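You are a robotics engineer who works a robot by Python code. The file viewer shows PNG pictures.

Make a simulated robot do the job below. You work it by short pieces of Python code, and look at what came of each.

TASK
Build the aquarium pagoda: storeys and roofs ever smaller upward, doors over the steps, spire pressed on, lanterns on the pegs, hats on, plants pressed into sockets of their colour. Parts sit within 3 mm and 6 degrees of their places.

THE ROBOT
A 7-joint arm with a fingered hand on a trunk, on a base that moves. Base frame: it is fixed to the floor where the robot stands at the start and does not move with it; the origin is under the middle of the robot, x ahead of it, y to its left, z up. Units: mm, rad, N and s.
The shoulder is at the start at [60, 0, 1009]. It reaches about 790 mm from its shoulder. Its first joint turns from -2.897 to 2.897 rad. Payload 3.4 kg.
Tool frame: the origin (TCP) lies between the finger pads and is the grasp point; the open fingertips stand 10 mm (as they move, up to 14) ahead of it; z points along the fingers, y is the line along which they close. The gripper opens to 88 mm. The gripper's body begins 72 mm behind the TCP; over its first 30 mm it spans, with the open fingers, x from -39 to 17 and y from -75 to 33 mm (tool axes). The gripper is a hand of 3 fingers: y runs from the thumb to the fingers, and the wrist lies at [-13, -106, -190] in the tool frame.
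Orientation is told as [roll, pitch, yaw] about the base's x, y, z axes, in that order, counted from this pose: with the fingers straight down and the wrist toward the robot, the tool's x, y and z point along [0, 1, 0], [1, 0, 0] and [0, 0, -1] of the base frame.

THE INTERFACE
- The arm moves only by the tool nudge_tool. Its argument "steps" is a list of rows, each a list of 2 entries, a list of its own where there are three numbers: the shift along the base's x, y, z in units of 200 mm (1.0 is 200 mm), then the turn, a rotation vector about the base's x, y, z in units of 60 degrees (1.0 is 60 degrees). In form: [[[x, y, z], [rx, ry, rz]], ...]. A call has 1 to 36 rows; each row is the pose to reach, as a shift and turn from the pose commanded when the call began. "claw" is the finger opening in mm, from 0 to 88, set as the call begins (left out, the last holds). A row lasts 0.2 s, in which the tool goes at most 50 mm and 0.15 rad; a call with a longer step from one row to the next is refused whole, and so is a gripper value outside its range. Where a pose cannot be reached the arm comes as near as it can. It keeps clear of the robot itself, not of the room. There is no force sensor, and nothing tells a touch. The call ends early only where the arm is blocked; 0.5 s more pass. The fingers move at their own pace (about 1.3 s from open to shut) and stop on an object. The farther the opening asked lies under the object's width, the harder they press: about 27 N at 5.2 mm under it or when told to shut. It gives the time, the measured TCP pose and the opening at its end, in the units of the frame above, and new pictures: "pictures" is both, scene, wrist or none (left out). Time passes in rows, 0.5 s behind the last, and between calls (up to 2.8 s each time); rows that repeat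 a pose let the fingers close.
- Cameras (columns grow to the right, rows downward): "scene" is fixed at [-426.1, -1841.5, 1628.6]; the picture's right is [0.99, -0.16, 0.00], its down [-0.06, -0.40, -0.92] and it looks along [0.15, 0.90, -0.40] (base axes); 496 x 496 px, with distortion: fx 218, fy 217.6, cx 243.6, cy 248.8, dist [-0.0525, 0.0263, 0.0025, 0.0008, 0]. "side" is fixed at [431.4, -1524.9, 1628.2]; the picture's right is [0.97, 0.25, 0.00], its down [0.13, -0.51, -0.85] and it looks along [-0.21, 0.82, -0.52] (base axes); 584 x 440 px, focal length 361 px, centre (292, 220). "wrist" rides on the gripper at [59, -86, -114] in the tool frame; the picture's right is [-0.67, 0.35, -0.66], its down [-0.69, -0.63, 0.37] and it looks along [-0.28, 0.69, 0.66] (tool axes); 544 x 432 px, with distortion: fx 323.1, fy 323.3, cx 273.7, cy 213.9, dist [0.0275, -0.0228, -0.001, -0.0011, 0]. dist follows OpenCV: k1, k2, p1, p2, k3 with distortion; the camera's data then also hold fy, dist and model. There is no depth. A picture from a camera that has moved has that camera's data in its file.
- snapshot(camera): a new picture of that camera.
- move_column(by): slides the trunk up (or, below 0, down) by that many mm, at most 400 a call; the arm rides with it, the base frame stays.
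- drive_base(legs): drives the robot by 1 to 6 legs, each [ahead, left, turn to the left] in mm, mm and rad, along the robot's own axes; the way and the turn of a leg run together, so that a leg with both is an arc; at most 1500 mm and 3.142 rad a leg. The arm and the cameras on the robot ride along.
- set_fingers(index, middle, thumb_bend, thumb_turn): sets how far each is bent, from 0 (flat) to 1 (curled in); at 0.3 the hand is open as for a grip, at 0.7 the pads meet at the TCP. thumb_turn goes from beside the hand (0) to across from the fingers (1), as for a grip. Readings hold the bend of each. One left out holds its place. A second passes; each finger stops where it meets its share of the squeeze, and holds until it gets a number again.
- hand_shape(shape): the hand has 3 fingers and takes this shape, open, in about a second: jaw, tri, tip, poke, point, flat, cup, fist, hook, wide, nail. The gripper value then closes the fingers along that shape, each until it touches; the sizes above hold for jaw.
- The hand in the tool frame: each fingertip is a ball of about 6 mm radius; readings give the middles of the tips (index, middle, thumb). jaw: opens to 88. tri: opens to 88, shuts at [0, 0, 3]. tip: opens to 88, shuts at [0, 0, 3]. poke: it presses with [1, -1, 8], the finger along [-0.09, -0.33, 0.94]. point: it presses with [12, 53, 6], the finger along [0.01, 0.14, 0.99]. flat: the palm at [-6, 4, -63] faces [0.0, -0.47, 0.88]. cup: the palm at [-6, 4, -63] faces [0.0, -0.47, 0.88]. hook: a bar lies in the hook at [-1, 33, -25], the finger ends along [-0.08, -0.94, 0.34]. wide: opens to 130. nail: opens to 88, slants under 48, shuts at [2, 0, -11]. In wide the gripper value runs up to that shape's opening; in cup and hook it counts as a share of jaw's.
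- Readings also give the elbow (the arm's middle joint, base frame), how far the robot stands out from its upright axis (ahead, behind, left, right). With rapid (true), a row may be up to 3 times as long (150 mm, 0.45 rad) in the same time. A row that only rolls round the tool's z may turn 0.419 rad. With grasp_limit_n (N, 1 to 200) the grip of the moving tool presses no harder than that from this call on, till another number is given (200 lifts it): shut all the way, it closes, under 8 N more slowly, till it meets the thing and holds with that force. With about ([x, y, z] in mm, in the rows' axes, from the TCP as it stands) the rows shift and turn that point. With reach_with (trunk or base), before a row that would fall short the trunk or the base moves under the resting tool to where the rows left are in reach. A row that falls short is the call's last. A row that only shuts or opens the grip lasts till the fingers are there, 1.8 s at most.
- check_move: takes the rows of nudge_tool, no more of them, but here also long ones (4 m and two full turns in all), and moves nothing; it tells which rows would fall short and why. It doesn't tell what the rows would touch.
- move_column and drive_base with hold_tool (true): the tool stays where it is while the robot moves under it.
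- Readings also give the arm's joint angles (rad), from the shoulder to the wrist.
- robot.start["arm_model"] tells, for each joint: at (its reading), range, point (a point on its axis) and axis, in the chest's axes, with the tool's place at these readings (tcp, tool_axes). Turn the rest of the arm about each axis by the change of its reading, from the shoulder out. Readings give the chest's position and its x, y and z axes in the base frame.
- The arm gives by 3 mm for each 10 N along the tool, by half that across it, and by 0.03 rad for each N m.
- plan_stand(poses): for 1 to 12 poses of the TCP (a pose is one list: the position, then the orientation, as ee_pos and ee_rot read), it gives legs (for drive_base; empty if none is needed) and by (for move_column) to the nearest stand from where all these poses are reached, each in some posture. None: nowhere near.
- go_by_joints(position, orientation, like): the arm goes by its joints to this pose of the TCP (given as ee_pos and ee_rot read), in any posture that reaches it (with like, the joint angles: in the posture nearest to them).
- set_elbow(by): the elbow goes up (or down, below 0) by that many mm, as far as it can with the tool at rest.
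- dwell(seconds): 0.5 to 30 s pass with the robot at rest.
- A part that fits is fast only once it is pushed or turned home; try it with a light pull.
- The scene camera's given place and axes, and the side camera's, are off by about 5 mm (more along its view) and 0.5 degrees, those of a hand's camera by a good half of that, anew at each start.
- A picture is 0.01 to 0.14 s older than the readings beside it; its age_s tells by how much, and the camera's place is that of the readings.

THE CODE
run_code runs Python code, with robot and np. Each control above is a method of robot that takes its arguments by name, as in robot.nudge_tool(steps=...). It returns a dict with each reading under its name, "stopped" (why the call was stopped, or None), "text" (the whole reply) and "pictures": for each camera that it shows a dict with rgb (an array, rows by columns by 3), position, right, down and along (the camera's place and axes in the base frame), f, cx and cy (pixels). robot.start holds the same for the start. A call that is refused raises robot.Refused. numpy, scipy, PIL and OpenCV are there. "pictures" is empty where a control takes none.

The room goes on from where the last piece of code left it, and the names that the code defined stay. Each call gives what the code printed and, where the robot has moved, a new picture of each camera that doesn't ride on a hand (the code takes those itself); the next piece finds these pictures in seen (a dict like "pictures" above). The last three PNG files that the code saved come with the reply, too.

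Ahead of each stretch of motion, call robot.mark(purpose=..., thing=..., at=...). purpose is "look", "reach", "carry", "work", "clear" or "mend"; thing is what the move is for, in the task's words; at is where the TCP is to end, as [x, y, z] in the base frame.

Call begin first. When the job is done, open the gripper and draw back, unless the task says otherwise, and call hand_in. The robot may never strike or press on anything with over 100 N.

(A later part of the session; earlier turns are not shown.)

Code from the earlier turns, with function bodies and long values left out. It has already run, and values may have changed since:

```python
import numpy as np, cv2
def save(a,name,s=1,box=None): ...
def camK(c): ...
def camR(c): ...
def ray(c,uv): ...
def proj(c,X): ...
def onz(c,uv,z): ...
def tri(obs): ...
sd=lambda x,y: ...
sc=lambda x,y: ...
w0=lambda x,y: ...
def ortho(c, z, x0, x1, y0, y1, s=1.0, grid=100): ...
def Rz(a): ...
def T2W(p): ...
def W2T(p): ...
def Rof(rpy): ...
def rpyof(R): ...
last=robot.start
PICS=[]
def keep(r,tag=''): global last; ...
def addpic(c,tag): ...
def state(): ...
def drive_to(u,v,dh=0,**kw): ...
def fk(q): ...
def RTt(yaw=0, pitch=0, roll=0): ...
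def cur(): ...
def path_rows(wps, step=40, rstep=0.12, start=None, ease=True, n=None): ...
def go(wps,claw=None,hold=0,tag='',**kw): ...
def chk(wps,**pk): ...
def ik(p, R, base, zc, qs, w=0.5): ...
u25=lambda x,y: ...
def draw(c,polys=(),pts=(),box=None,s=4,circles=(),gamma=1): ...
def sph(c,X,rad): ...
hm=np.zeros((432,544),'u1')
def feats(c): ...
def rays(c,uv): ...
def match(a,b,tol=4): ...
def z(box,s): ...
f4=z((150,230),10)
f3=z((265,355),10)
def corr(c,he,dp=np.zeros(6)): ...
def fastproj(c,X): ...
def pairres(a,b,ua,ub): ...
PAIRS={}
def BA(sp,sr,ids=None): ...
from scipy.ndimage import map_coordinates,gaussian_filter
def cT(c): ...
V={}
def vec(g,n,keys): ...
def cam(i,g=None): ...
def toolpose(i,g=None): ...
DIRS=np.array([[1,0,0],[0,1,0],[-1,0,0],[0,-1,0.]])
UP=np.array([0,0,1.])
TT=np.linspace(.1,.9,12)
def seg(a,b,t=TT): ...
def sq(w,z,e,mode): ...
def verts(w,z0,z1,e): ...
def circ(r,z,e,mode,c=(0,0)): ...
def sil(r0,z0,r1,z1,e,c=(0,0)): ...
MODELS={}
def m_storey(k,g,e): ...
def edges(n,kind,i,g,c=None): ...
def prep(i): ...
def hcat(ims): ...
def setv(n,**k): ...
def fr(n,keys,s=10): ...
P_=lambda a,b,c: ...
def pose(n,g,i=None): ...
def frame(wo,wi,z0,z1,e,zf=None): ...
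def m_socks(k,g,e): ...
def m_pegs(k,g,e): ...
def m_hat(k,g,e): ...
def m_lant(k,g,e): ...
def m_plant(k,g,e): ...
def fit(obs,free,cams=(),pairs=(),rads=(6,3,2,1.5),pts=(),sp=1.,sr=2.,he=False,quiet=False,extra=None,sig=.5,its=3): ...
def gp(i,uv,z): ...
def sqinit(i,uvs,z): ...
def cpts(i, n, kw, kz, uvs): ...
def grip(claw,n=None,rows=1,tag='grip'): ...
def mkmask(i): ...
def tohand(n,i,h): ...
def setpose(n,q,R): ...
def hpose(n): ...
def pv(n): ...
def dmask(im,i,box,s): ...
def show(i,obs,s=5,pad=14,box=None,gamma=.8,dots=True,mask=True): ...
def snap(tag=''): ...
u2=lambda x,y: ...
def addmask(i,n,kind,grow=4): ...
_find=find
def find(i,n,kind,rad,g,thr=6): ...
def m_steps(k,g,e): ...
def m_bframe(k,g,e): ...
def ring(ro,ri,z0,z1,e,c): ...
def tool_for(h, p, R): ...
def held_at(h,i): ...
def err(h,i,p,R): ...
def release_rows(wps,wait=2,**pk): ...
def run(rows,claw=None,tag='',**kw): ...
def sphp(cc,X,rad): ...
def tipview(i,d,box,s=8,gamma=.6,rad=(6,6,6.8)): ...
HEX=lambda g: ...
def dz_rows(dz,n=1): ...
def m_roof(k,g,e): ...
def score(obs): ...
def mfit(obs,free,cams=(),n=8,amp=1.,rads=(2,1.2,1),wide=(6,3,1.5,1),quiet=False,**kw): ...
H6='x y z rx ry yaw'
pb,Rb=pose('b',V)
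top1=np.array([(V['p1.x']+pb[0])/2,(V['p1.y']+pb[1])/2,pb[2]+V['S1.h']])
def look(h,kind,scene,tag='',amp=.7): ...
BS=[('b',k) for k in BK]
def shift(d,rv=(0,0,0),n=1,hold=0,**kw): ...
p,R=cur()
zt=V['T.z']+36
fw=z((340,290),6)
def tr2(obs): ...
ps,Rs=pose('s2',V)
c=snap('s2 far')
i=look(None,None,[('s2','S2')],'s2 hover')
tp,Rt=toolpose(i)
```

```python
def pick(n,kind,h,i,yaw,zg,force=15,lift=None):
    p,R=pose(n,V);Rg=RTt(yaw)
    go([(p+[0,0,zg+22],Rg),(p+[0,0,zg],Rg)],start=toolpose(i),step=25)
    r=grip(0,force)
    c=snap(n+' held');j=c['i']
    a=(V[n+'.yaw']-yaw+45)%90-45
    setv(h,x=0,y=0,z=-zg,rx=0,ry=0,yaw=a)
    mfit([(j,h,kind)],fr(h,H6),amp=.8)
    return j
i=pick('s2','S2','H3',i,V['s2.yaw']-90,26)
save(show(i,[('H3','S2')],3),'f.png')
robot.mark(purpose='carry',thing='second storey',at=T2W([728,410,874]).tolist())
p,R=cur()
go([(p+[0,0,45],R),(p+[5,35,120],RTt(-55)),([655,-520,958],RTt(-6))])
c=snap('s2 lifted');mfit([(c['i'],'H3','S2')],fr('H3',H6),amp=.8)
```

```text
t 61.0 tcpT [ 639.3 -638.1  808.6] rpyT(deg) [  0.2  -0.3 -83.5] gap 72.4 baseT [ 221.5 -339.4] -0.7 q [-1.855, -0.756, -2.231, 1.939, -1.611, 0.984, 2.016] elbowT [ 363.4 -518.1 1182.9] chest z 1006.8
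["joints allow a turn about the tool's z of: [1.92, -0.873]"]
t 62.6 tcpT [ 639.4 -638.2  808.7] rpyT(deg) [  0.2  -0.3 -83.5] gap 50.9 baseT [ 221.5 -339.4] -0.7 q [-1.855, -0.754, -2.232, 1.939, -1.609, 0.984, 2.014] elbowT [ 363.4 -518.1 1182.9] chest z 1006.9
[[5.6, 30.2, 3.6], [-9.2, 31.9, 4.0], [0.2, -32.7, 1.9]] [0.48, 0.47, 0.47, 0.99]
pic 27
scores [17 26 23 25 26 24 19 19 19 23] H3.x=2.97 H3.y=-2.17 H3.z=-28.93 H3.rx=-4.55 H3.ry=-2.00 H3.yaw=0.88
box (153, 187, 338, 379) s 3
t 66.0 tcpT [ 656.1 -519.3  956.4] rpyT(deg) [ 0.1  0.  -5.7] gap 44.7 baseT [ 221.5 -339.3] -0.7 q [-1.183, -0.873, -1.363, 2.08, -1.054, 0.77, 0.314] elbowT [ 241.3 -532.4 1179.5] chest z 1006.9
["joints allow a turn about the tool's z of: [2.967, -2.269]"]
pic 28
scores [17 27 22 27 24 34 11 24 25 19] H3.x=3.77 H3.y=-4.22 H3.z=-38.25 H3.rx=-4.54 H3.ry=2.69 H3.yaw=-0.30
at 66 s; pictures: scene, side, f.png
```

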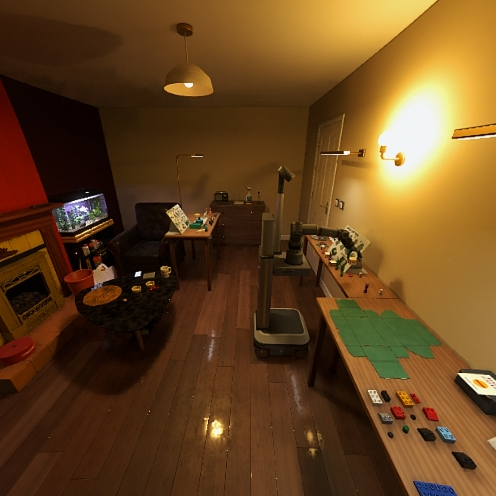

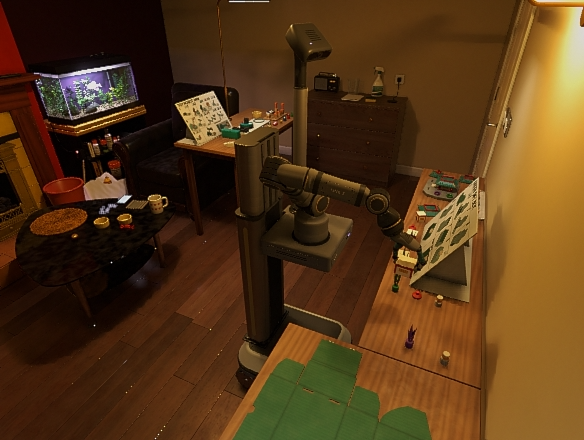

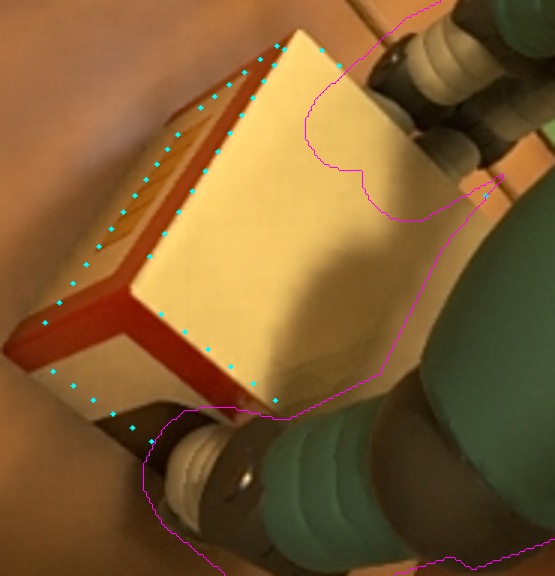

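```python
print(last['fingertips'],last['bend'])
save(hcat([draw(PICS[27],box=(130,170,370,400),s=3.5),draw(PICS[28],box=(130,170,370,400),s=3.5)]),'f.png')
```

```text
[[4.6, 28.7, 4.3], [-8.6, 29.8, 3.0], [0.5, -29.9, 1.8]] [0.48, 0.48, 0.53, 1.0]
at 66 s; pictures: f.png
```

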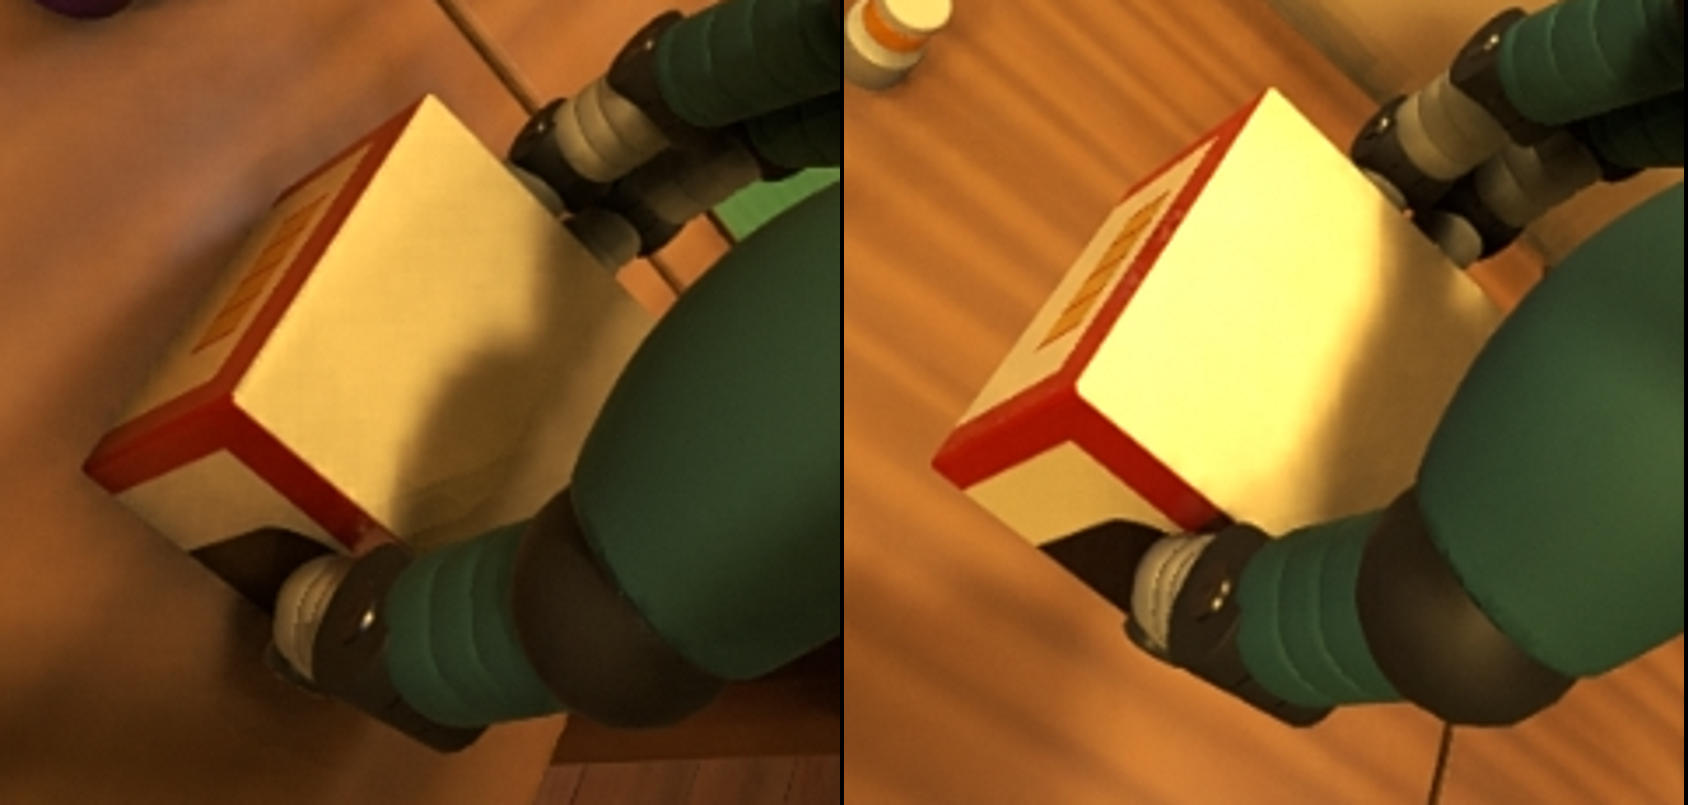

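```python
src5=r'''
def m_storey(k,g,e):
    w,h=g[k+'.w'],g[k+'.h'];out=sq(w,h,e,'all')+sq(w,0,e,'front')+verts(w,0,h,e)
    b=g['S.band'];pw=g['S.post']
    for j in range(4):
        n=DIRS[j];t=DIRS[(j+1)%4];m=n*w/2;f=(e-m-UP*h/2)@n/np.linalg.norm(e-m)>.15
        P,T=seg(m-t*(w/2-pw)+UP*(h-b),m+t*(w/2-pw)+UP*(h-b));out.append((P,T,np.full(len(P),f)))
        for s in(1,-1):
            P,T=seg(m+s*t*(w/2-pw)+UP*8,m+s*t*(w/2-pw)+UP*(h-b),TT[::2]);out.append((P,T,np.full(len(P),f)))
    return out
for k in range(1,6): MODELS['S%d'%k]=m_storey
def gradmaps(i,s):
    c=PICS[i];key='g%g'%s
    if key not in c:
        im=np.log(c['rgb'].astype('f4')+15);c[key]=(gaussian_filter(im,(s,s,0),order=(0,1,0)),gaussian_filter(im,(s,s,0),order=(1,0,0)))
    return c[key]
def coarse(i,n,kind,amp=(2.5,2.5,2.5,1.,1.,2.),N=1500,seed=0):
    # random search over the part's pose in one picture
    c=cam(i);p,R=pose(n,V,i);P,T,vis=edges(n,kind,i,V,c);T=T/np.linalg.norm(T,axis=1)[:,None]
    u=fastproj(c,P);m=PICS[i].get('mask',hm)
    if not n.startswith('H'):
        for k,o in PICS[i].get('occ',{}).items():
            if k!=n: m=m|o
    ui=np.clip(np.round(u).astype(int),0,[543,431]);vis=vis&(m[ui[:,1],ui[:,0]]==0)&(u[:,0]>2)&(u[:,0]<541)&(u[:,1]>2)&(u[:,1]<429)
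    P=P[vis];T=T[vis];u=u[vis];t=fastproj(c,P+.1*T)-u;t/=np.linalg.norm(t,axis=1)[:,None];nn=np.c_[-t[:,1],t[:,0]]
    ks=[n+'.'+k for k in H6.split() if n+'.'+k in V];amp=np.array([a for a,k in zip(amp,H6.split()) if n+'.'+k in V]);Pl=(P-p)@R;J=[]
    for k in ks:
        g=dict(V);g[k]+=.1;p2,R2=pose(n,g,i);J.append((fastproj(c,Pl@R2.T+p2)-u)/.1)
    J=np.array(J);rs=np.random.RandomState(seed);X=rs.randn(N,len(ks))*amp
    for s,sh in((2.,1),(1.5,.35),(1.,.2),(.8,.1),(.7,.05)):
        gx,gy=gradmaps(i,s);U=u+np.einsum('nk,kpd->npd',X,J)
        sm=lambda a:np.stack([cv2.remap(np.ascontiguousarray(a[...,ch]),U[...,0].astype('f4'),U[...,1].astype('f4'),cv2.INTER_LINEAR) for ch in range(3)],-1)
        G=np.linalg.norm(sm(gx)*nn[:,0,None]+sm(gy)*nn[:,1,None],axis=-1)
        sc=np.sqrt(G).mean(1)*(1-.002*np.sum((X/amp)**2,1));o=np.argsort(-sc)[:30];best=X[o[0]].copy()
        X=np.vstack([X[o],X[rs.choice(o,N-30)]+rs.randn(N-30,len(ks))*amp*sh*.5*rs.rand(N-30,1)])
    for k,d in zip(ks,best): V[k]+=d
def hfit(i,h,kind,amp=(2.5,2.5,2.5,1.,1.,2.),keys=H6):
    x0={k:v for k,v in V.items() if k.startswith(h+'.')};res=[]
    for seed in(None,0,1,2):
        V.update(x0)
        if seed is not None: coarse(i,h,kind,amp,seed=seed)
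        fit([(i,h,kind)],fr(h,keys,3),rads=(1.5,1.2,1),quiet=True);res.append((score([(i,h,kind)]),{k:V[k] for k in x0}))
    V.update(max(res,key=lambda r:r[0])[1]);print(h,'scores',[int(r[0]) for r in res],pv(h))
def look(h,kind,scene,tag='',amp=(1,1,1,1,1,1)):
    c=snap(tag);i=c['i']
    if h: hfit(i,h,kind,amp);addmask(i,h,kind,8)
    if scene: mfit([(i,n,k) for n,k in scene],{},cams=[i],n=4)
    return i
def pick(n,kind,h,i,yaw,zg,force=15,over=22):
    p,R=pose(n,V);Rg=RTt(yaw)
    go([(p+[0,0,zg+over],Rg),(p+[0,0,zg],Rg)],start=toolpose(i),step=25)
    r=grip(0,force)
    c=snap(n+' held');j=c['i']
    a=(V[n+'.yaw']-yaw+45)%90-45
    setv(h,x=-.5,y=0,z=-zg,rx=0,ry=0,yaw=a)
    hfit(j,h,kind)
    return j
'''
open('vis5.py','w').write(src5);exec(src5)
setv('S',band=5,post=5.5)
fit([(5,'s1','S1'),(6,'s1','S1'),(4,'s1','S1'),(26,'s2','S2'),(5,'s2','S2'),(6,'s2','S2')],fr('S','band post',2),rads=(2,1.2,1))
setv('H3',x=0,y=0,z=-26,rx=0,ry=0,yaw=0)
hfit(27,'H3','S2');hfit(28,'H3','S2')
save(show(28,[('H3','S2')],4),'f.png')
```

```text
S.band=7.25(0.4) S.post=5.31(0.1)
5:s1:90/0.19 6:s1:61/0.19 4:s1:115/0.18 26:s2:84/0.15 5:s2:29/0.34 6:s2:36/0.30
H3 scores [28, 48, 48, 48] H3.x=-1.40 H3.y=1.69 H3.z=-26.95 H3.rx=-0.27 H3.ry=0.04 H3.yaw=0.24
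H3 scores [53, 58, 58, 58] H3.x=-0.52 H3.y=1.51 H3.z=-26.77 H3.rx=-1.53 H3.ry=0.09 H3.yaw=0.32
box (146, 185, 335, 381) s 4
at 66 s; pictures: f.png
```

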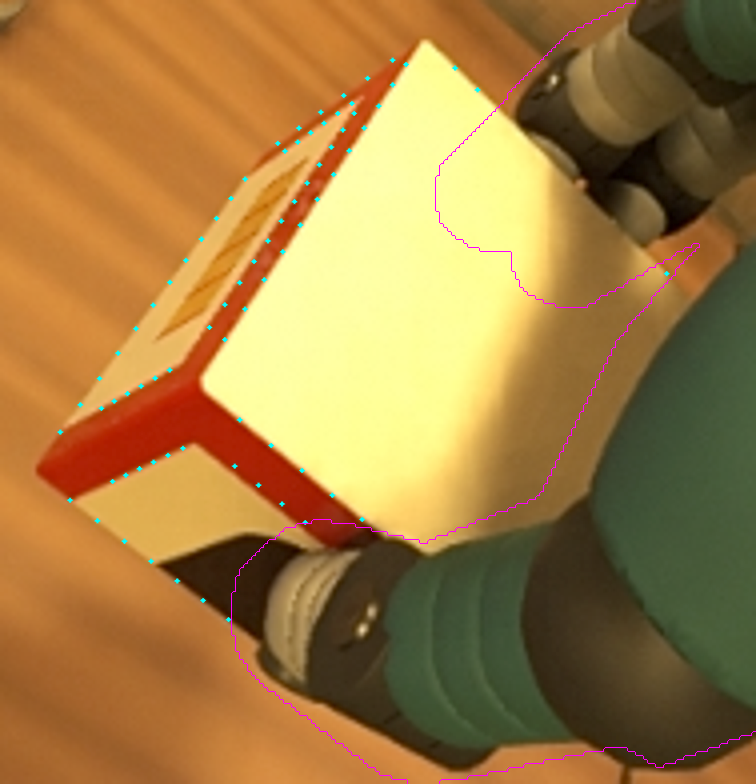

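```python
V['S.band']=8.5
fit([(5,'s1','S1'),(6,'s1','S1'),(26,'s2','S2'),(28,'H3','S2')],{**fr('S','band post',2),**fr('H3',H6,1)},rads=(1.5,1.2,1))
drive_to(225,325);state()
go([([700,350,945],RTt(-4))])
i=look('H3','S2',BS+[('q1','R1')],'s2 approach')
def seat(n,kind):
    p,R=pose(n,V);return p+[0,0,V['R.zf']],Rz(np.radians(V[n+'.yaw']))
sp_,sR=seat('q1','R1')
tg,Rg=tool_for('H3',sp_+[0,0,18],sR)
go([(tg+[-4,-12,22],Rg),(tg,Rg)],start=toolpose(i),step=30)
i=look('H3','S2',BS+[('q1','R1')],'s2 hover');err('H3',i,sp_,sR)
save(show(i,[('H3','S2'),('q1','R1')]+BS,3,box=(0,60,400,432)),'f.png')
```

```text
S.band=9.06(0.1) S.post=5.30(0.1) H3.x=-0.50(0.2) H3.y=1.48(0.1) H3.z=-26.81(0.3) H3.rx=-1.38(0.1) H3.ry=0.14(0.2) H3.yaw=0.28(0.1)
5:s1:107/0.16 6:s1:80/0.21 26:s2:105/0.14 28:H3:79/0.13
t 69.7 tcpT [661.9 149.4 955.7] rpyT(deg) [ 0.2  0.2 -5.3] gap 44.7 baseT [227.3 326.8] -0.3 q [-1.183, -0.873, -1.367, 2.082, -1.056, 0.766, 0.316] elbowT [ 247.4  134.3 1177.3] chest z 1007.2
t 71.6 tcpT [700.  354.7 945. ] rpyT(deg) [-0.2  0.2 -4. ] gap 44.6 baseT [227.4 326.6] -0.3 q [-1.627, -0.391, -1.391, 2.161, -1.004, 0.597, 0.915] elbowT [ 330.8  231.4 1251. ] chest z 1006.5
["joints allow a turn about the tool's z of: [2.269, -3.142]"]
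pic 29
H3 scores [58, 63, 63, 62] H3.x=-0.88 H3.y=1.57 H3.z=-26.45 H3.rx=-0.46 H3.ry=-0.23 H3.yaw=-0.13
scores [295 296 179 296 296 274] c29.x=0.25 c29.y=-0.83 c29.z=-0.47 c29.a=-0.40 c29.b=0.09 c29.c=2.29
t 72.8 tcpT [727.9 406.5 891.5] rpyT(deg) [ 0.7 -0.2 -4. ] gap 44.6 baseT [227.4 326.6] -0.3 q [-2.309, -0.41, -1.97, 2.096, -1.274, 0.536, 1.292] elbowT [ 392.5  260.7 1240.9] chest z 1007.4
["joints allow a turn about the tool's z of: [1.745, -2.967]"]
pic 30
H3 scores [65, 65, 65, 65] H3.x=-1.03 H3.y=1.62 H3.z=-26.84 H3.rx=-0.27 H3.ry=0.13 H3.yaw=-0.13
scores [198 198 126 147 198 198] c30.x=0.39 c30.y=0.33 c30.z=0.29 c30.a=-2.25 c30.b=-1.36 c30.c=0.72
held - target [-0.4 -1.5 17.9] rot [ 0.3 -0.1  0.1] cam corr [ 0.4  0.3  0.3 -2.3 -1.4  0.7]
box (0, 60, 400, 432) s 3
at 73 s; pictures: scene, side, f.png
```

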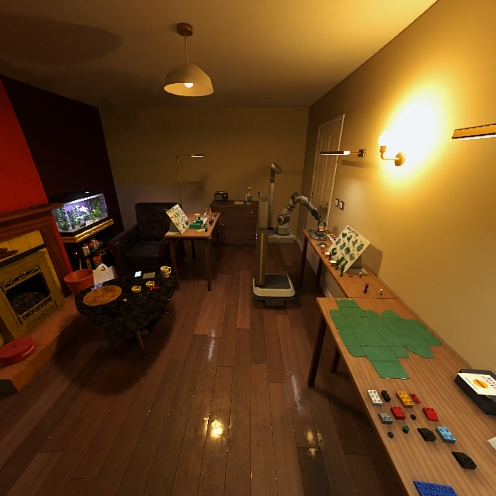

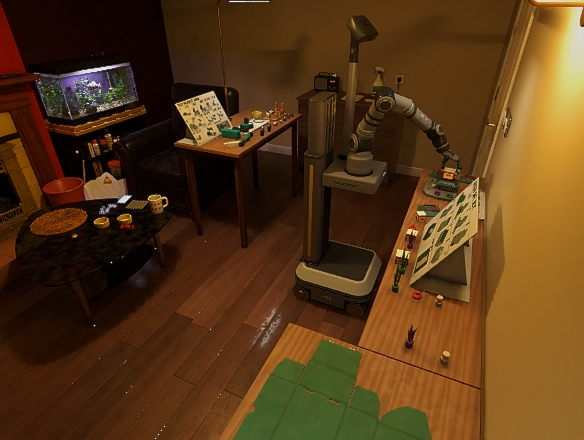

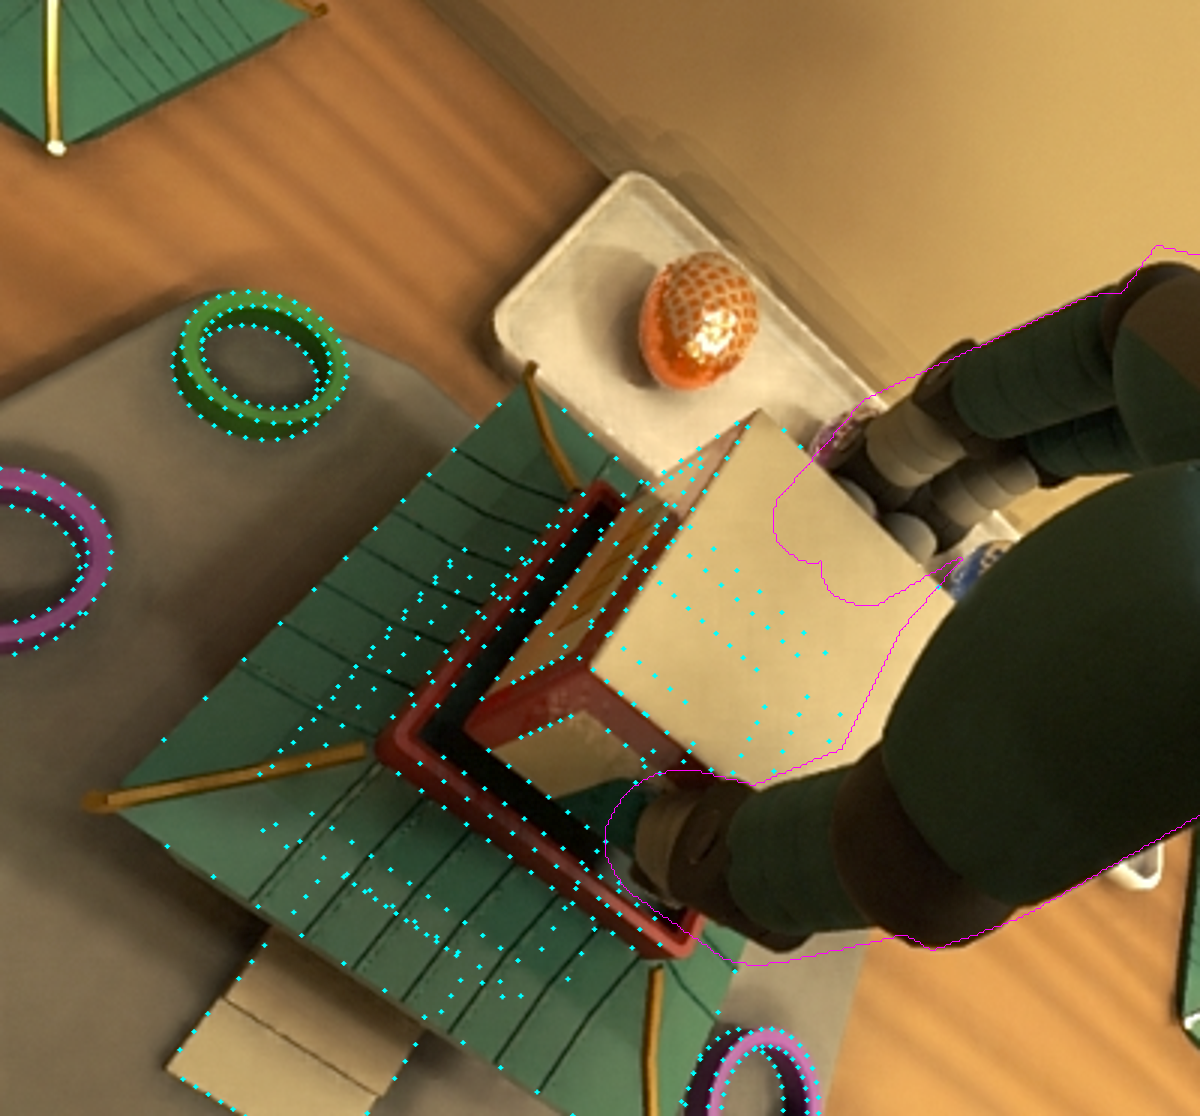

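```python
src6=r'''
def occmask(i,n):
    m=PICS[i].get('mask',hm)
    if not n.startswith('H'):
        for k,o in PICS[i].get('occ',{}).items():
            if k==n: break
            m=m|o
    return m
def find(i,n,kind,rad,g,thr=6):
    c=PICS[i];m0=c.get('mask',hm);c['mask']=occmask(i,n)
    try: return _find(i,n,kind,rad,g,thr)
    finally: c['mask']=m0
def show(i,obs,s=5,pad=14,box=None,gamma=.8,dots=True,mask=False):
    c=cam(i);U=[];A=[]
    for n,kind in obs:
        P,T,vis=edges(n,kind,i,V,c);u=fastproj(c,P[vis]);A.append(u);m=occmask(i,n);ui=np.clip(np.round(u).astype(int),0,[543,431]);U.append(u[m[ui[:,1],ui[:,0]]==0])
    U=np.vstack(U);A=np.vstack(A)
    if box is None: box=(int(max(0,A[:,0].min()-pad)),int(max(0,A[:,1].min()-pad)),int(min(544,A[:,0].max()+pad)),int(min(432,A[:,1].max()+pad)))
    print('box',box,'s',s)
    im=draw(PICS[i],pts=U if dots else (),box=box,s=s,gamma=gamma)
    return dmask(im,i,box,s) if mask else im
STACK=[]   # placed parts, top first
def look(h,kind,scene,tag='',amp=(1,1,1,1,1,1),occ=None):
    c=snap(tag);i=c['i']
    if h: hfit(i,h,kind,amp);addmask(i,h,kind,8)
    for n,k in (STACK if occ is None else occ): addmask(i,n,k,6)
    if scene: mfit([(i,n,k) for n,k in scene],{},cams=[i],n=4)
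    return i
'''
open('vis6.py','w').write(src6);exec(src6)
STACK=[('q1','R1')]
tg,Rg=tool_for('H3',sp_+[0,0,0],sR)
go([(tg+[0,0,10],Rg),(tg,Rg)],start=toolpose(i),n=3)
i=look('H3','S2',BS+[('q1','R1')],'s2 down');err('H3',i,sp_,sR)
save(show(i,[('H3','S2'),('q1','R1')],3,box=(60,150,340,400),dots=False),'f.png')
```

```text
t 73.8 tcpT [728.8 407.4 873.4] rpyT(deg) [ 0.7  0.1 -3.8] gap 44.6 baseT [227.4 326.6] -0.3 q [-2.379, -0.456, -2.04, 2.1, -1.374, 0.534, 1.377] elbowT [ 403.3  259.4 1234.5] chest z 1007.5
["joints allow a turn about the tool's z of: [1.745, -2.967]"]
pic 31
H3 scores [60, 61, 61, 61] H3.x=0.24 H3.y=1.47 H3.z=-27.38 H3.rx=-0.00 H3.ry=-0.99 H3.yaw=0.22
scores [ 46 144  48 142 144 132] c31.x=0.39 c31.y=-1.64 c31.z=0.24 c31.a=-1.30 c31.b=-0.98 c31.c=0.57
held - target [ 1.4 -0.8 -0.4] rot [ 0.5 -0.8  0.5] cam corr [ 0.4 -1.6  0.2 -1.3 -1.   0.6]
box (60, 150, 340, 400) s 3
at 74 s; pictures: scene, side, f.png
```

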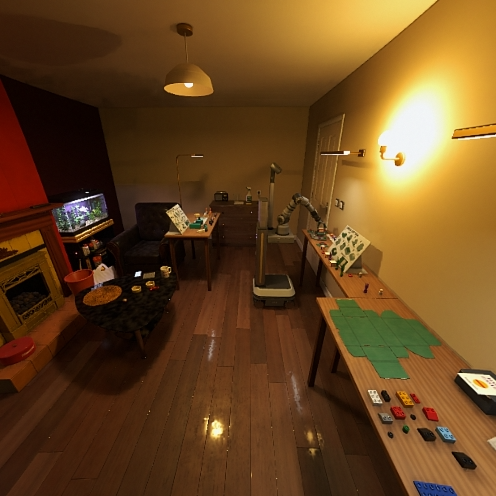

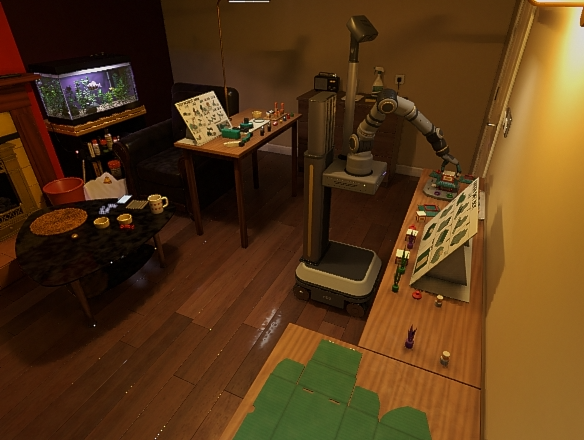

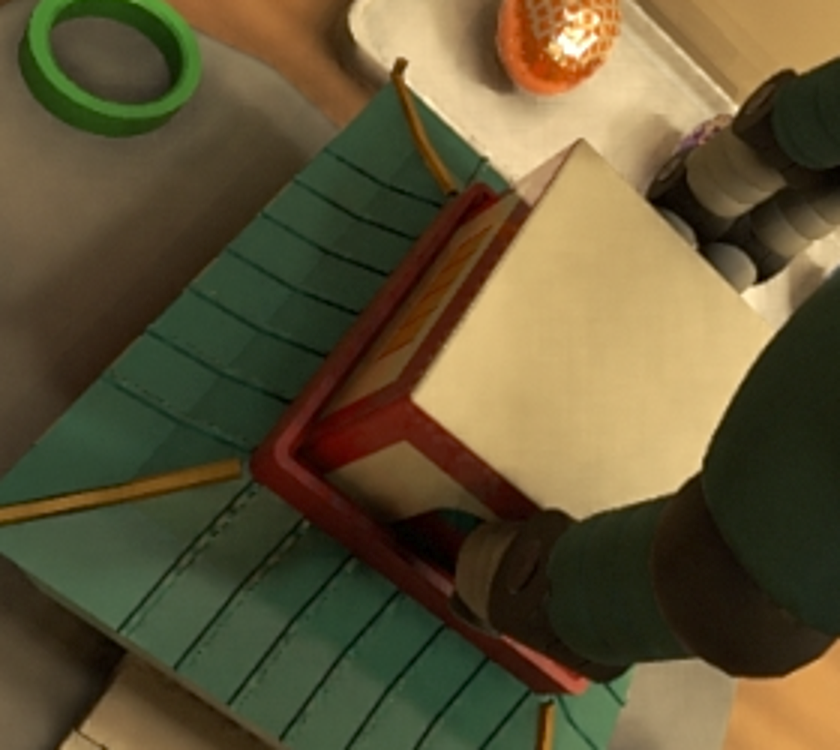

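```python
def m_stop(k,g,e):   # a storey that stands in a rim
    k=k[:2];w,h=g[k+'.w'],g[k+'.h'];out=m_storey(k,g,e);return [(P,T,v&(P[:,2]>11)) for P,T,v in out]
for k in range(1,6): MODELS['S%dt'%k]=m_stop
def clear_and_check(thing,n,kind,p,yaw,claw,up=30,back=(-13,-28,62),yaw2=-4,others=()):
    q,R=cur();e=q+np.array(back)
    robot.mark(purpose='clear',thing=thing,at=T2W(e).tolist())
    run(release_rows([(q+[0,0,up],R),(e,RTt(yaw2))]),claw=claw)
    setv(n,x=p[0],y=p[1],z=p[2],yaw=yaw,rx=0,ry=0);STACK.insert(0,(n,kind))
    i=look(None,None,BS+STACK[1:3]+list(others),n+' placed')
    hfit(i,n,kind,(1,1,1,.5,.5,1));print('aim',p,yaw)
    return i
i=clear_and_check('second storey','p2','S2t',sp_,V['q1.yaw'],67)
save(show(i,STACK+BS,2,box=(0,0,400,432)),'f.png')
pr,Rr=pose('r2',V);yaw=V['r2.yaw']
robot.mark(purpose='reach',thing='second roof',at=T2W(pr+[0,0,24]).tolist())
go([([700,280,925],RTt(6)),(pr+[2,15,90],RTt(yaw-1)),(pr+[0,0,55],RTt(yaw))],start=toolpose(i))
i=look(None,None,[('r2','R2')],'r2 hover',occ=[])
tp,Rt=toolpose(i);print(tp-pr,np.degrees(rpyof(Rt)))
save(show(i,[('r2','R2')],2,box=(0,0,544,432)),'g.png')
```

```text
t 76.1 tcpT [715.9 380.5 934.6] rpyT(deg) [-0.3 -0.2 -4.5] gap 68.7 baseT [227.4 326.6] -0.3 q [-1.946, -0.295, -1.674, 2.101, -0.967, 0.545, 0.981] elbowT [ 352.   260.9 1254.5] chest z 1006.6
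pic 32
scores [143 216 154 194 216 215] c32.x=0.48 c32.y=0.66 c32.z=0.65 c32.a=0.79 c32.b=-1.14 c32.c=0.85
p2 scores [62, 62, 62, 62] p2.x=728.40 p2.y=409.25 p2.z=847.86 p2.yaw=-4.18 p2.rx=0.01 p2.ry=0.14
aim [727.9 410.1 847.8] -4.204736020859395
box (0, 0, 400, 432) s 2
t 79.0 tcpT [679.4 164.6 836.1] rpyT(deg) [ 0.1  0.  18.5] gap 68.7 baseT [227.4 326.6] -0.3 q [-1.426, -1.114, -1.742, 2.032, -1.089, 0.593, -0.194] elbowT [ 286.4   86.3 1118.1] chest z 1008.2
["joints allow a turn about the tool's z of: [0.349, -2.793]"]
pic 33
scores [116 119  62  88 119  64] c33.x=0.19 c33.y=0.93 c33.z=-0.19 c33.a=-1.31 c33.b=0.27 c33.c=-0.36
[-0.6 -0.4 54. ] [ 0.1 -0.1 18.5]
box (0, 0, 544, 432) s 2
at 79 s; pictures: scene, side, f.png, g.png
```

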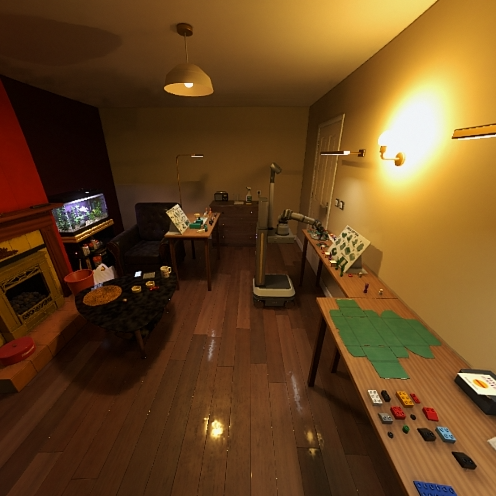

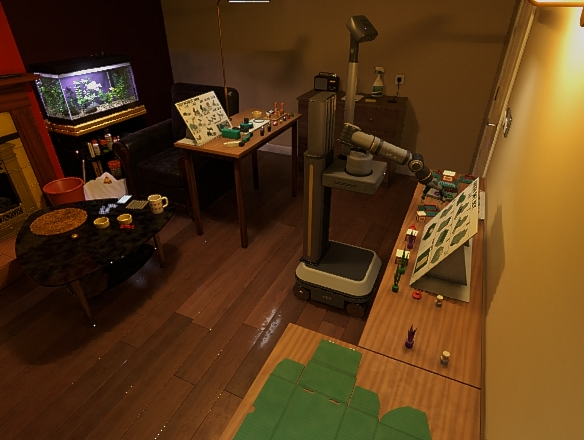

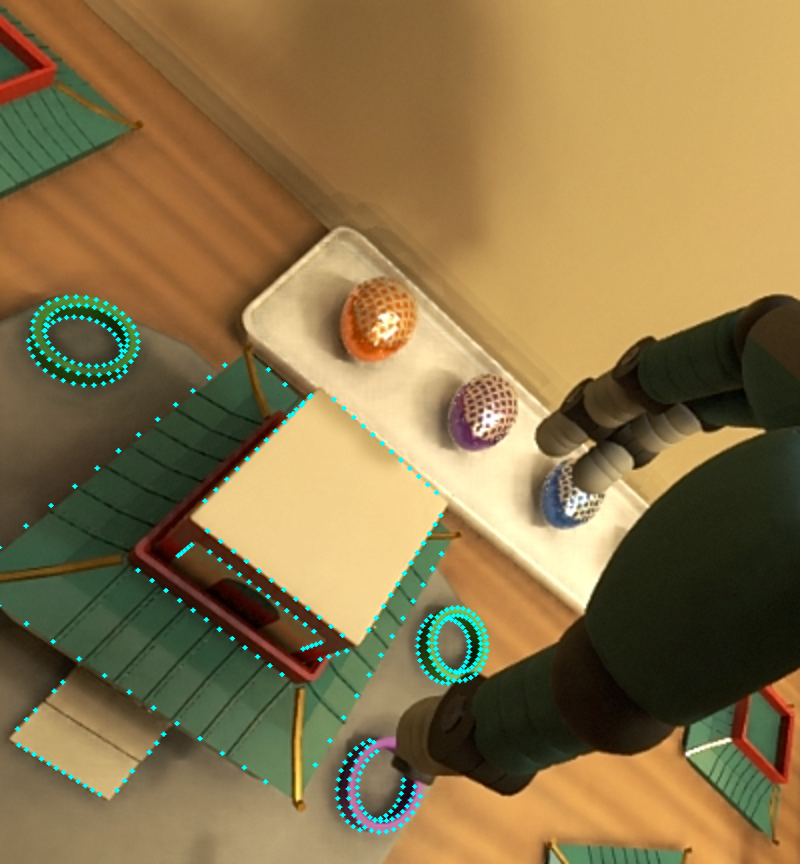

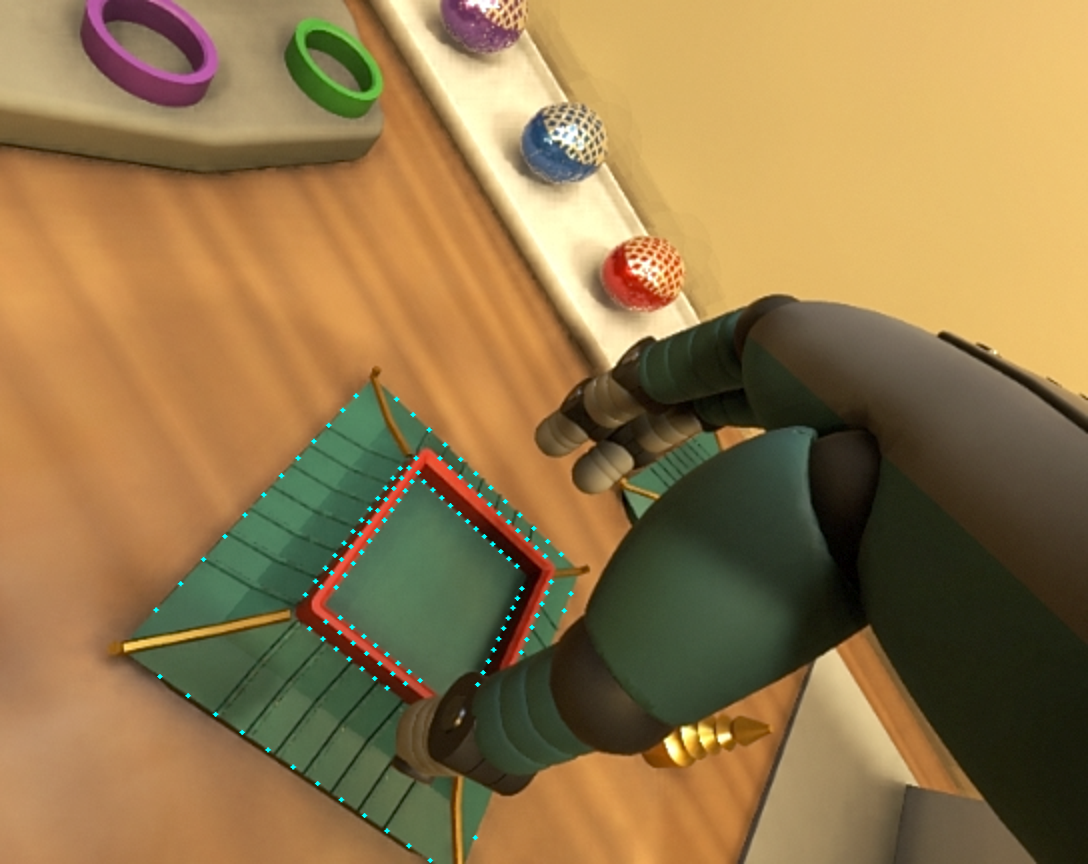

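```python
i=pick('r2','R2','H4',i,V['r2.yaw'],23.6,force=12,over=12)
p2top=np.array([V['p2.x'],V['p2.y'],V['p2.z']+36.1]);p2top[:2]=(p2top[:2]*2+pb[:2])/3
robot.mark(purpose='carry',thing='second roof',at=T2W(p2top+[0,0,20]).tolist())
def lift_rows(wps,first=16,n=2,**pk):
    p,R=cur();w=path_rows(wps,start=(p+[0,0,first],R),**pk)
    return dz_rows(first,n)+[[[a[0],a[1],a[2]+first/200],b] for a,b in w]
p,R=cur()
run(lift_rows([(p+[0,5,60],R),([692,260,945],RTt(6)),([708,355,965],RTt(-3))]))
i=look('H4','R2',BS+STACK[:2],'r2 approach')
save(show(i,[('H4','R2')]+STACK+BS,2,box=(0,0,544,432)),'f.png')
```

```text
t 79.8 tcpT [680.8 165.7 807.2] rpyT(deg) [-0.2  0.1 18.6] gap 68.7 baseT [227.4 326.6] -0.3 q [-1.47, -1.121, -1.836, 2.04, -1.155, 0.511, -0.161] elbowT [ 295.2   83.7 1111.7] chest z 1008.2
["joints allow a turn about the tool's z of: [0.175, -2.793]"]
t 81.2 tcpT [680.8 165.8 807.3] rpyT(deg) [-0.2  0.1 18.7] gap 49.3 baseT [227.4 326.6] -0.3 q [-1.47, -1.119, -1.836, 2.04, -1.155, 0.51, -0.161] elbowT [ 295.2   83.7 1111.7] chest z 1008.2
[[5.9, 28.7, 3.3], [-8.9, 29.5, 3.0], [-0.4, -31.4, 3.3]] [0.49, 0.49, 0.46, 0.99]
pic 34
H4 scores [35, 85, 85, 85] H4.x=-2.46 H4.y=-1.00 H4.z=-24.93 H4.rx=0.22 H4.ry=-0.10 H4.yaw=-0.68
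t 84.3 tcpT [706.7 356.1 963.4] rpyT(deg) [ 0.3 -0.1 -2.9] gap 47.3 baseT [227.4 326.6] -0.3 q [-1.583, -0.346, -1.358, 2.107, -0.848, 0.595, 0.771] elbowT [ 322.6  246.6 1255.8] chest z 1007.8
pic 35
H4 scores [80, 80, 80, 80] H4.x=-2.74 H4.y=-0.95 H4.z=-24.61 H4.rx=0.96 H4.ry=0.24 H4.yaw=-0.36
scores [146 145  67 145 146 144] c35.x=0.41 c35.y=-0.25 c35.z=-0.37 c35.a=-0.18 c35.b=0.29 c35.c=1.77
box (0, 0, 544, 432) s 2
at 84 s; pictures: scene, side, f.png
```

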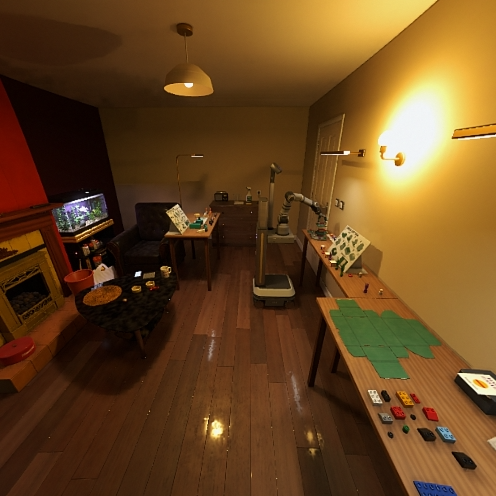

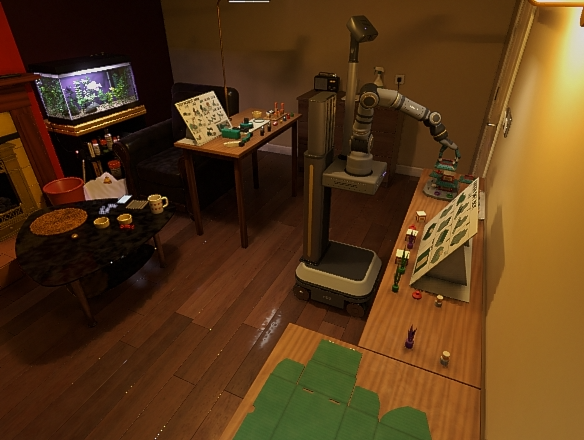

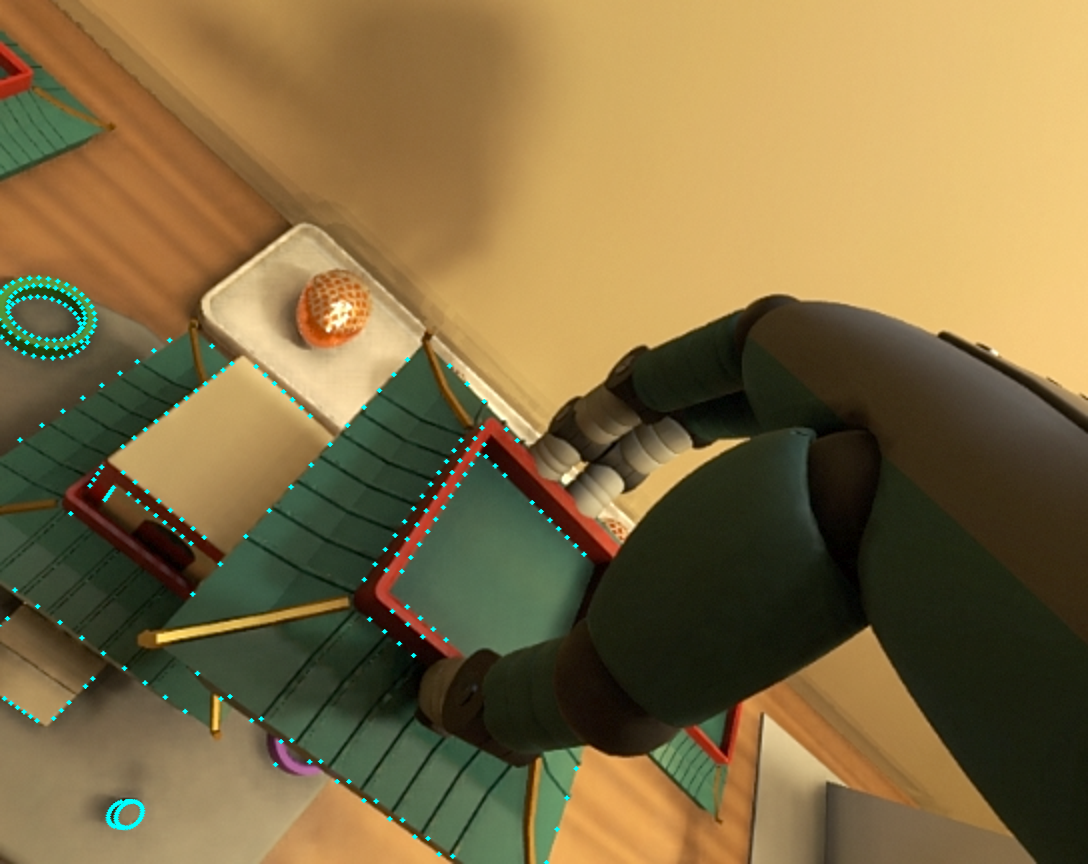

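```python
def set_down(h,kind,target,Rt_,i,hover,scene,sink=0.3,mid=None,tol=2.5,step=30):
    tg,Rg=tool_for(h,target+[0,0,hover],Rt_)
    go([(tg+[-4,-12,20],Rg),(tg,Rg)],start=toolpose(i),step=step)
    i=look(h,kind,scene,h+' hover');err(h,i,target,Rt_)
    q,_=held_at(h,i)
    if np.linalg.norm((q-target)[:2])>tol: print('OFF, not lowering');return i,False
    tg,Rg=tool_for(h,target-[0,0,sink],Rt_)
    go([(tg+[0,0,mid if mid else hover*.55],Rg),(tg,Rg)],start=toolpose(i),n=3)
    keepH={k:v for k,v in V.items() if k.startswith(h+'.')}
    j=look(h,kind,scene,h+' down');err(h,j,target,Rt_)
    return j,True
t2=p2top-[0,0,4.3];R2_=Rz(np.radians(V['p2.yaw']))
i,ok=set_down('H4','R2',t2,R2_,i,14,BS+[('q1','R1'),('r4','R4')],mid=8)
save(show(i,[('H4','R2')]+STACK+BS+[('r4','R4')],2,box=(0,0,544,432)),'f.png')
```

```text
t 85.7 tcpT [730.1 410.5 917.3] rpyT(deg) [-1.1  0.1 -4.1] gap 47.3 baseT [227.4 326.6] -0.3 q [-2.33, -0.337, -1.972, 2.039, -1.082, 0.574, 1.131] elbowT [ 379.2  275.4 1248.3] chest z 1007.1
["joints allow a turn about the tool's z of: [1.571, -2.618]"]
pic 36
H4 scores [81, 81, 81, 81] H4.x=-2.71 H4.y=-1.08 H4.z=-24.76 H4.rx=0.77 H4.ry=0.31 H4.yaw=-0.40
scores [180 179 125 179 179  78] c36.x=-0.24 c36.y=-0.18 c36.z=0.71 c36.a=1.66 c36.b=-1.11 c36.c=0.71
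held - target [ 0.3 -1.2 13.3] rot [-0.2  0.4 -0.3] cam corr [-0.2 -0.2  0.7  1.7 -1.1  0.7]
t 86.6 tcpT [729.9 411.7 904.3] rpyT(deg) [-0.9 -0.4 -3.7] gap 47.3 baseT [227.4 326.6] -0.3 q [-2.375, -0.351, -2.021, 2.063, -1.162, 0.545, 1.206] elbowT [ 384.   276.  1246.6] chest z 1007.1
["joints allow a turn about the tool's z of: [1.571, -2.793]"]
pic 37
H4 scores [82, 82, 82, 82] H4.x=-2.73 H4.y=-1.06 H4.z=-24.73 H4.rx=0.81 H4.ry=0.30 H4.yaw=-0.39
scores [128 187  88 187 187  75] c37.x=0.95 c37.y=-0.27 c37.z=0.66 c37.a=-0.66 c37.b=0.08 c37.c=0.56
held - target [0.1 0.3 0.9] rot [-0.2 -0.1  0.2] cam corr [ 1.  -0.3  0.7 -0.7  0.1  0.6]
box (0, 0, 544, 432) s 2
at 87 s; pictures: scene, side, f.png
```

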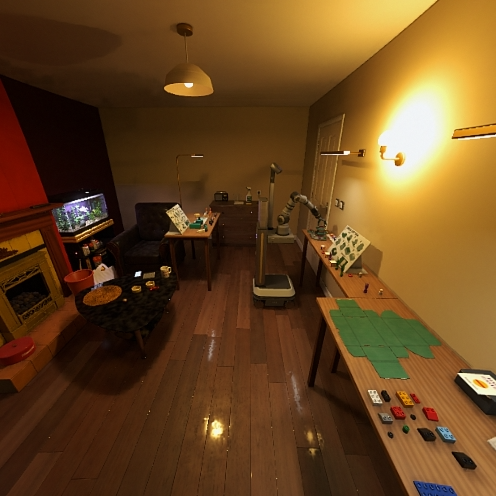

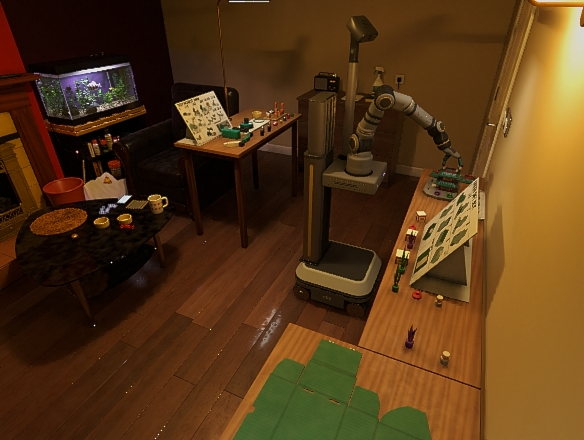

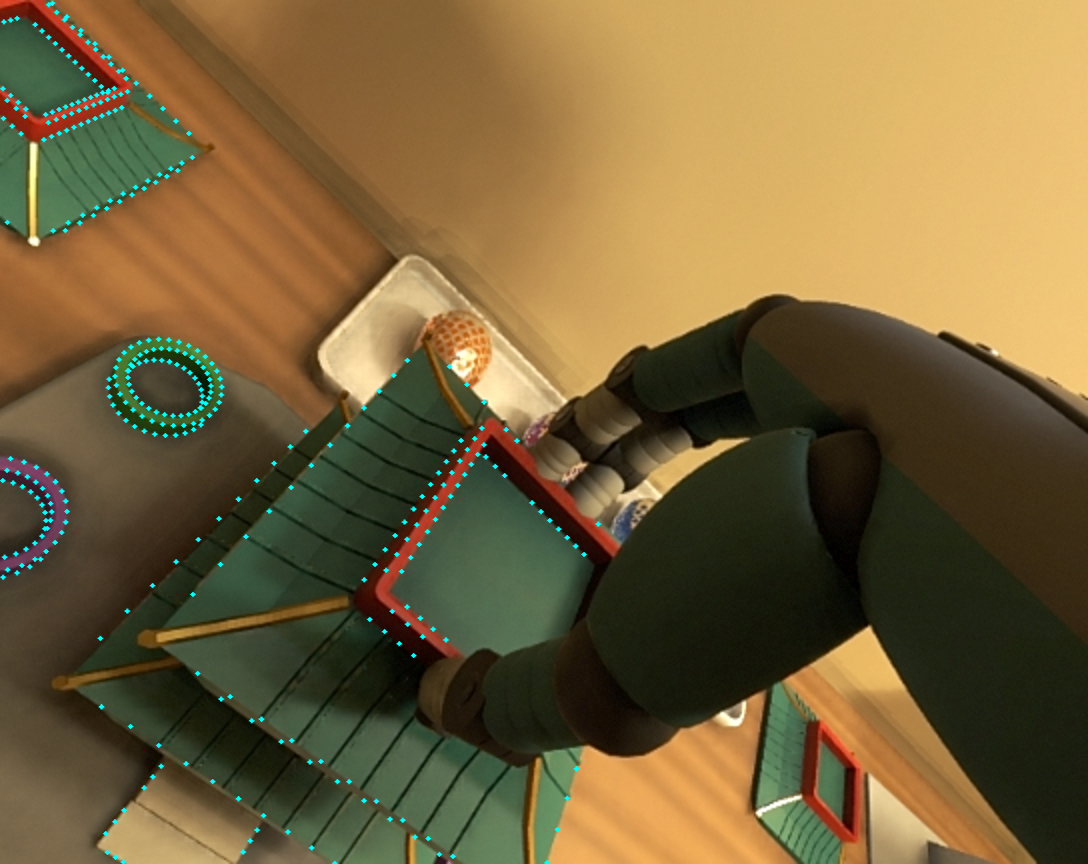

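```python
def clear_and_check(thing,n,kind,p,yaw,claw,up=30,back=(-13,-28,62),yaw2=-4,others=(),sink=0):
    q,R=cur();e=q+np.array(back)
    robot.mark(purpose='clear',thing=thing,at=T2W(e).tolist())
    run(dz_rows(-sink)*2+path_rows([(q+[0,0,up],R),(e,RTt(yaw2))]),claw=claw)
    setv(n,x=p[0],y=p[1],z=p[2],yaw=yaw,rx=0,ry=0);STACK.insert(0,(n,kind))
    i=look(None,None,BS+STACK[1:3]+list(others),n+' placed')
    hfit(i,n,kind,(1,1,1,.5,.5,1));print('aim',p,yaw)
    return i
i=clear_and_check('second roof','q2','R2',t2,V['p2.yaw'],62,others=[('r4','R4')],sink=.8)
save(show(i,STACK+BS,2,box=(0,0,400,432)),'f.png')
X=[]
for k in[(1,3),(2,3),(0,3),(1,2)]:
    for a,b in zip(*PAIRS[k]):
        x,e=tri([(cam(k[0]),a),(cam(k[1]),b)])
        if -370<x[1]<10 and x[2]>800 and abs(x[0]-670-(x[2]-782)*.58)<25 and max(e)<.5: X.append(x)
X=np.array(X);A=np.c_[np.ones(len(X)),X[:,1]+200,X[:,2]-782];co=np.linalg.lstsq(A,X[:,0],rcond=None)[0]
print(len(X),co.round(3).tolist(),np.std(A@co-X[:,0]))
print('card foot',gp(2,u25(423,694),783),gp(4,u25(153,611),783),gp(5,u25(119,394),783),gp(3,u25(300,572),783))
save(draw(PICS[3],box=(40,170,290,360),s=5),'g.png')
```

```text
t 89.0 tcpT [715.8 382.2 963. ] rpyT(deg) [-0.4 -0.1 -4. ] gap 61.5 baseT [227.4 326.6] -0.3 q [-1.78, -0.204, -1.522, 2.054, -0.724, 0.565, 0.778] elbowT [ 330.8  282.  1260.5] chest z 1007.1
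pic 38
scores [221 220 213 221 221 180] c38.x=0.64 c38.y=0.24 c38.z=-0.30 c38.a=-0.41 c38.b=-1.10 c38.c=0.01
q2 scores [123, 123, 123, 123] q2.x=727.71 q2.y=410.01 q2.z=880.04 q2.yaw=-4.49 q2.rx=-0.07 q2.ry=0.08
aim [728.2 409.5 879.7] -4.182695598737175
box (0, 0, 400, 432) s 2
60 [672.952, 0.002, 0.573] 1.4789143229185115
card foot [678.6  16.4 783. ] [ 676.7 -404.5  783. ] [ 677.  -403.2  783. ] [ 676.4 -199.9  783. ]
at 89 s; pictures: scene, side, f.png, g.png
```

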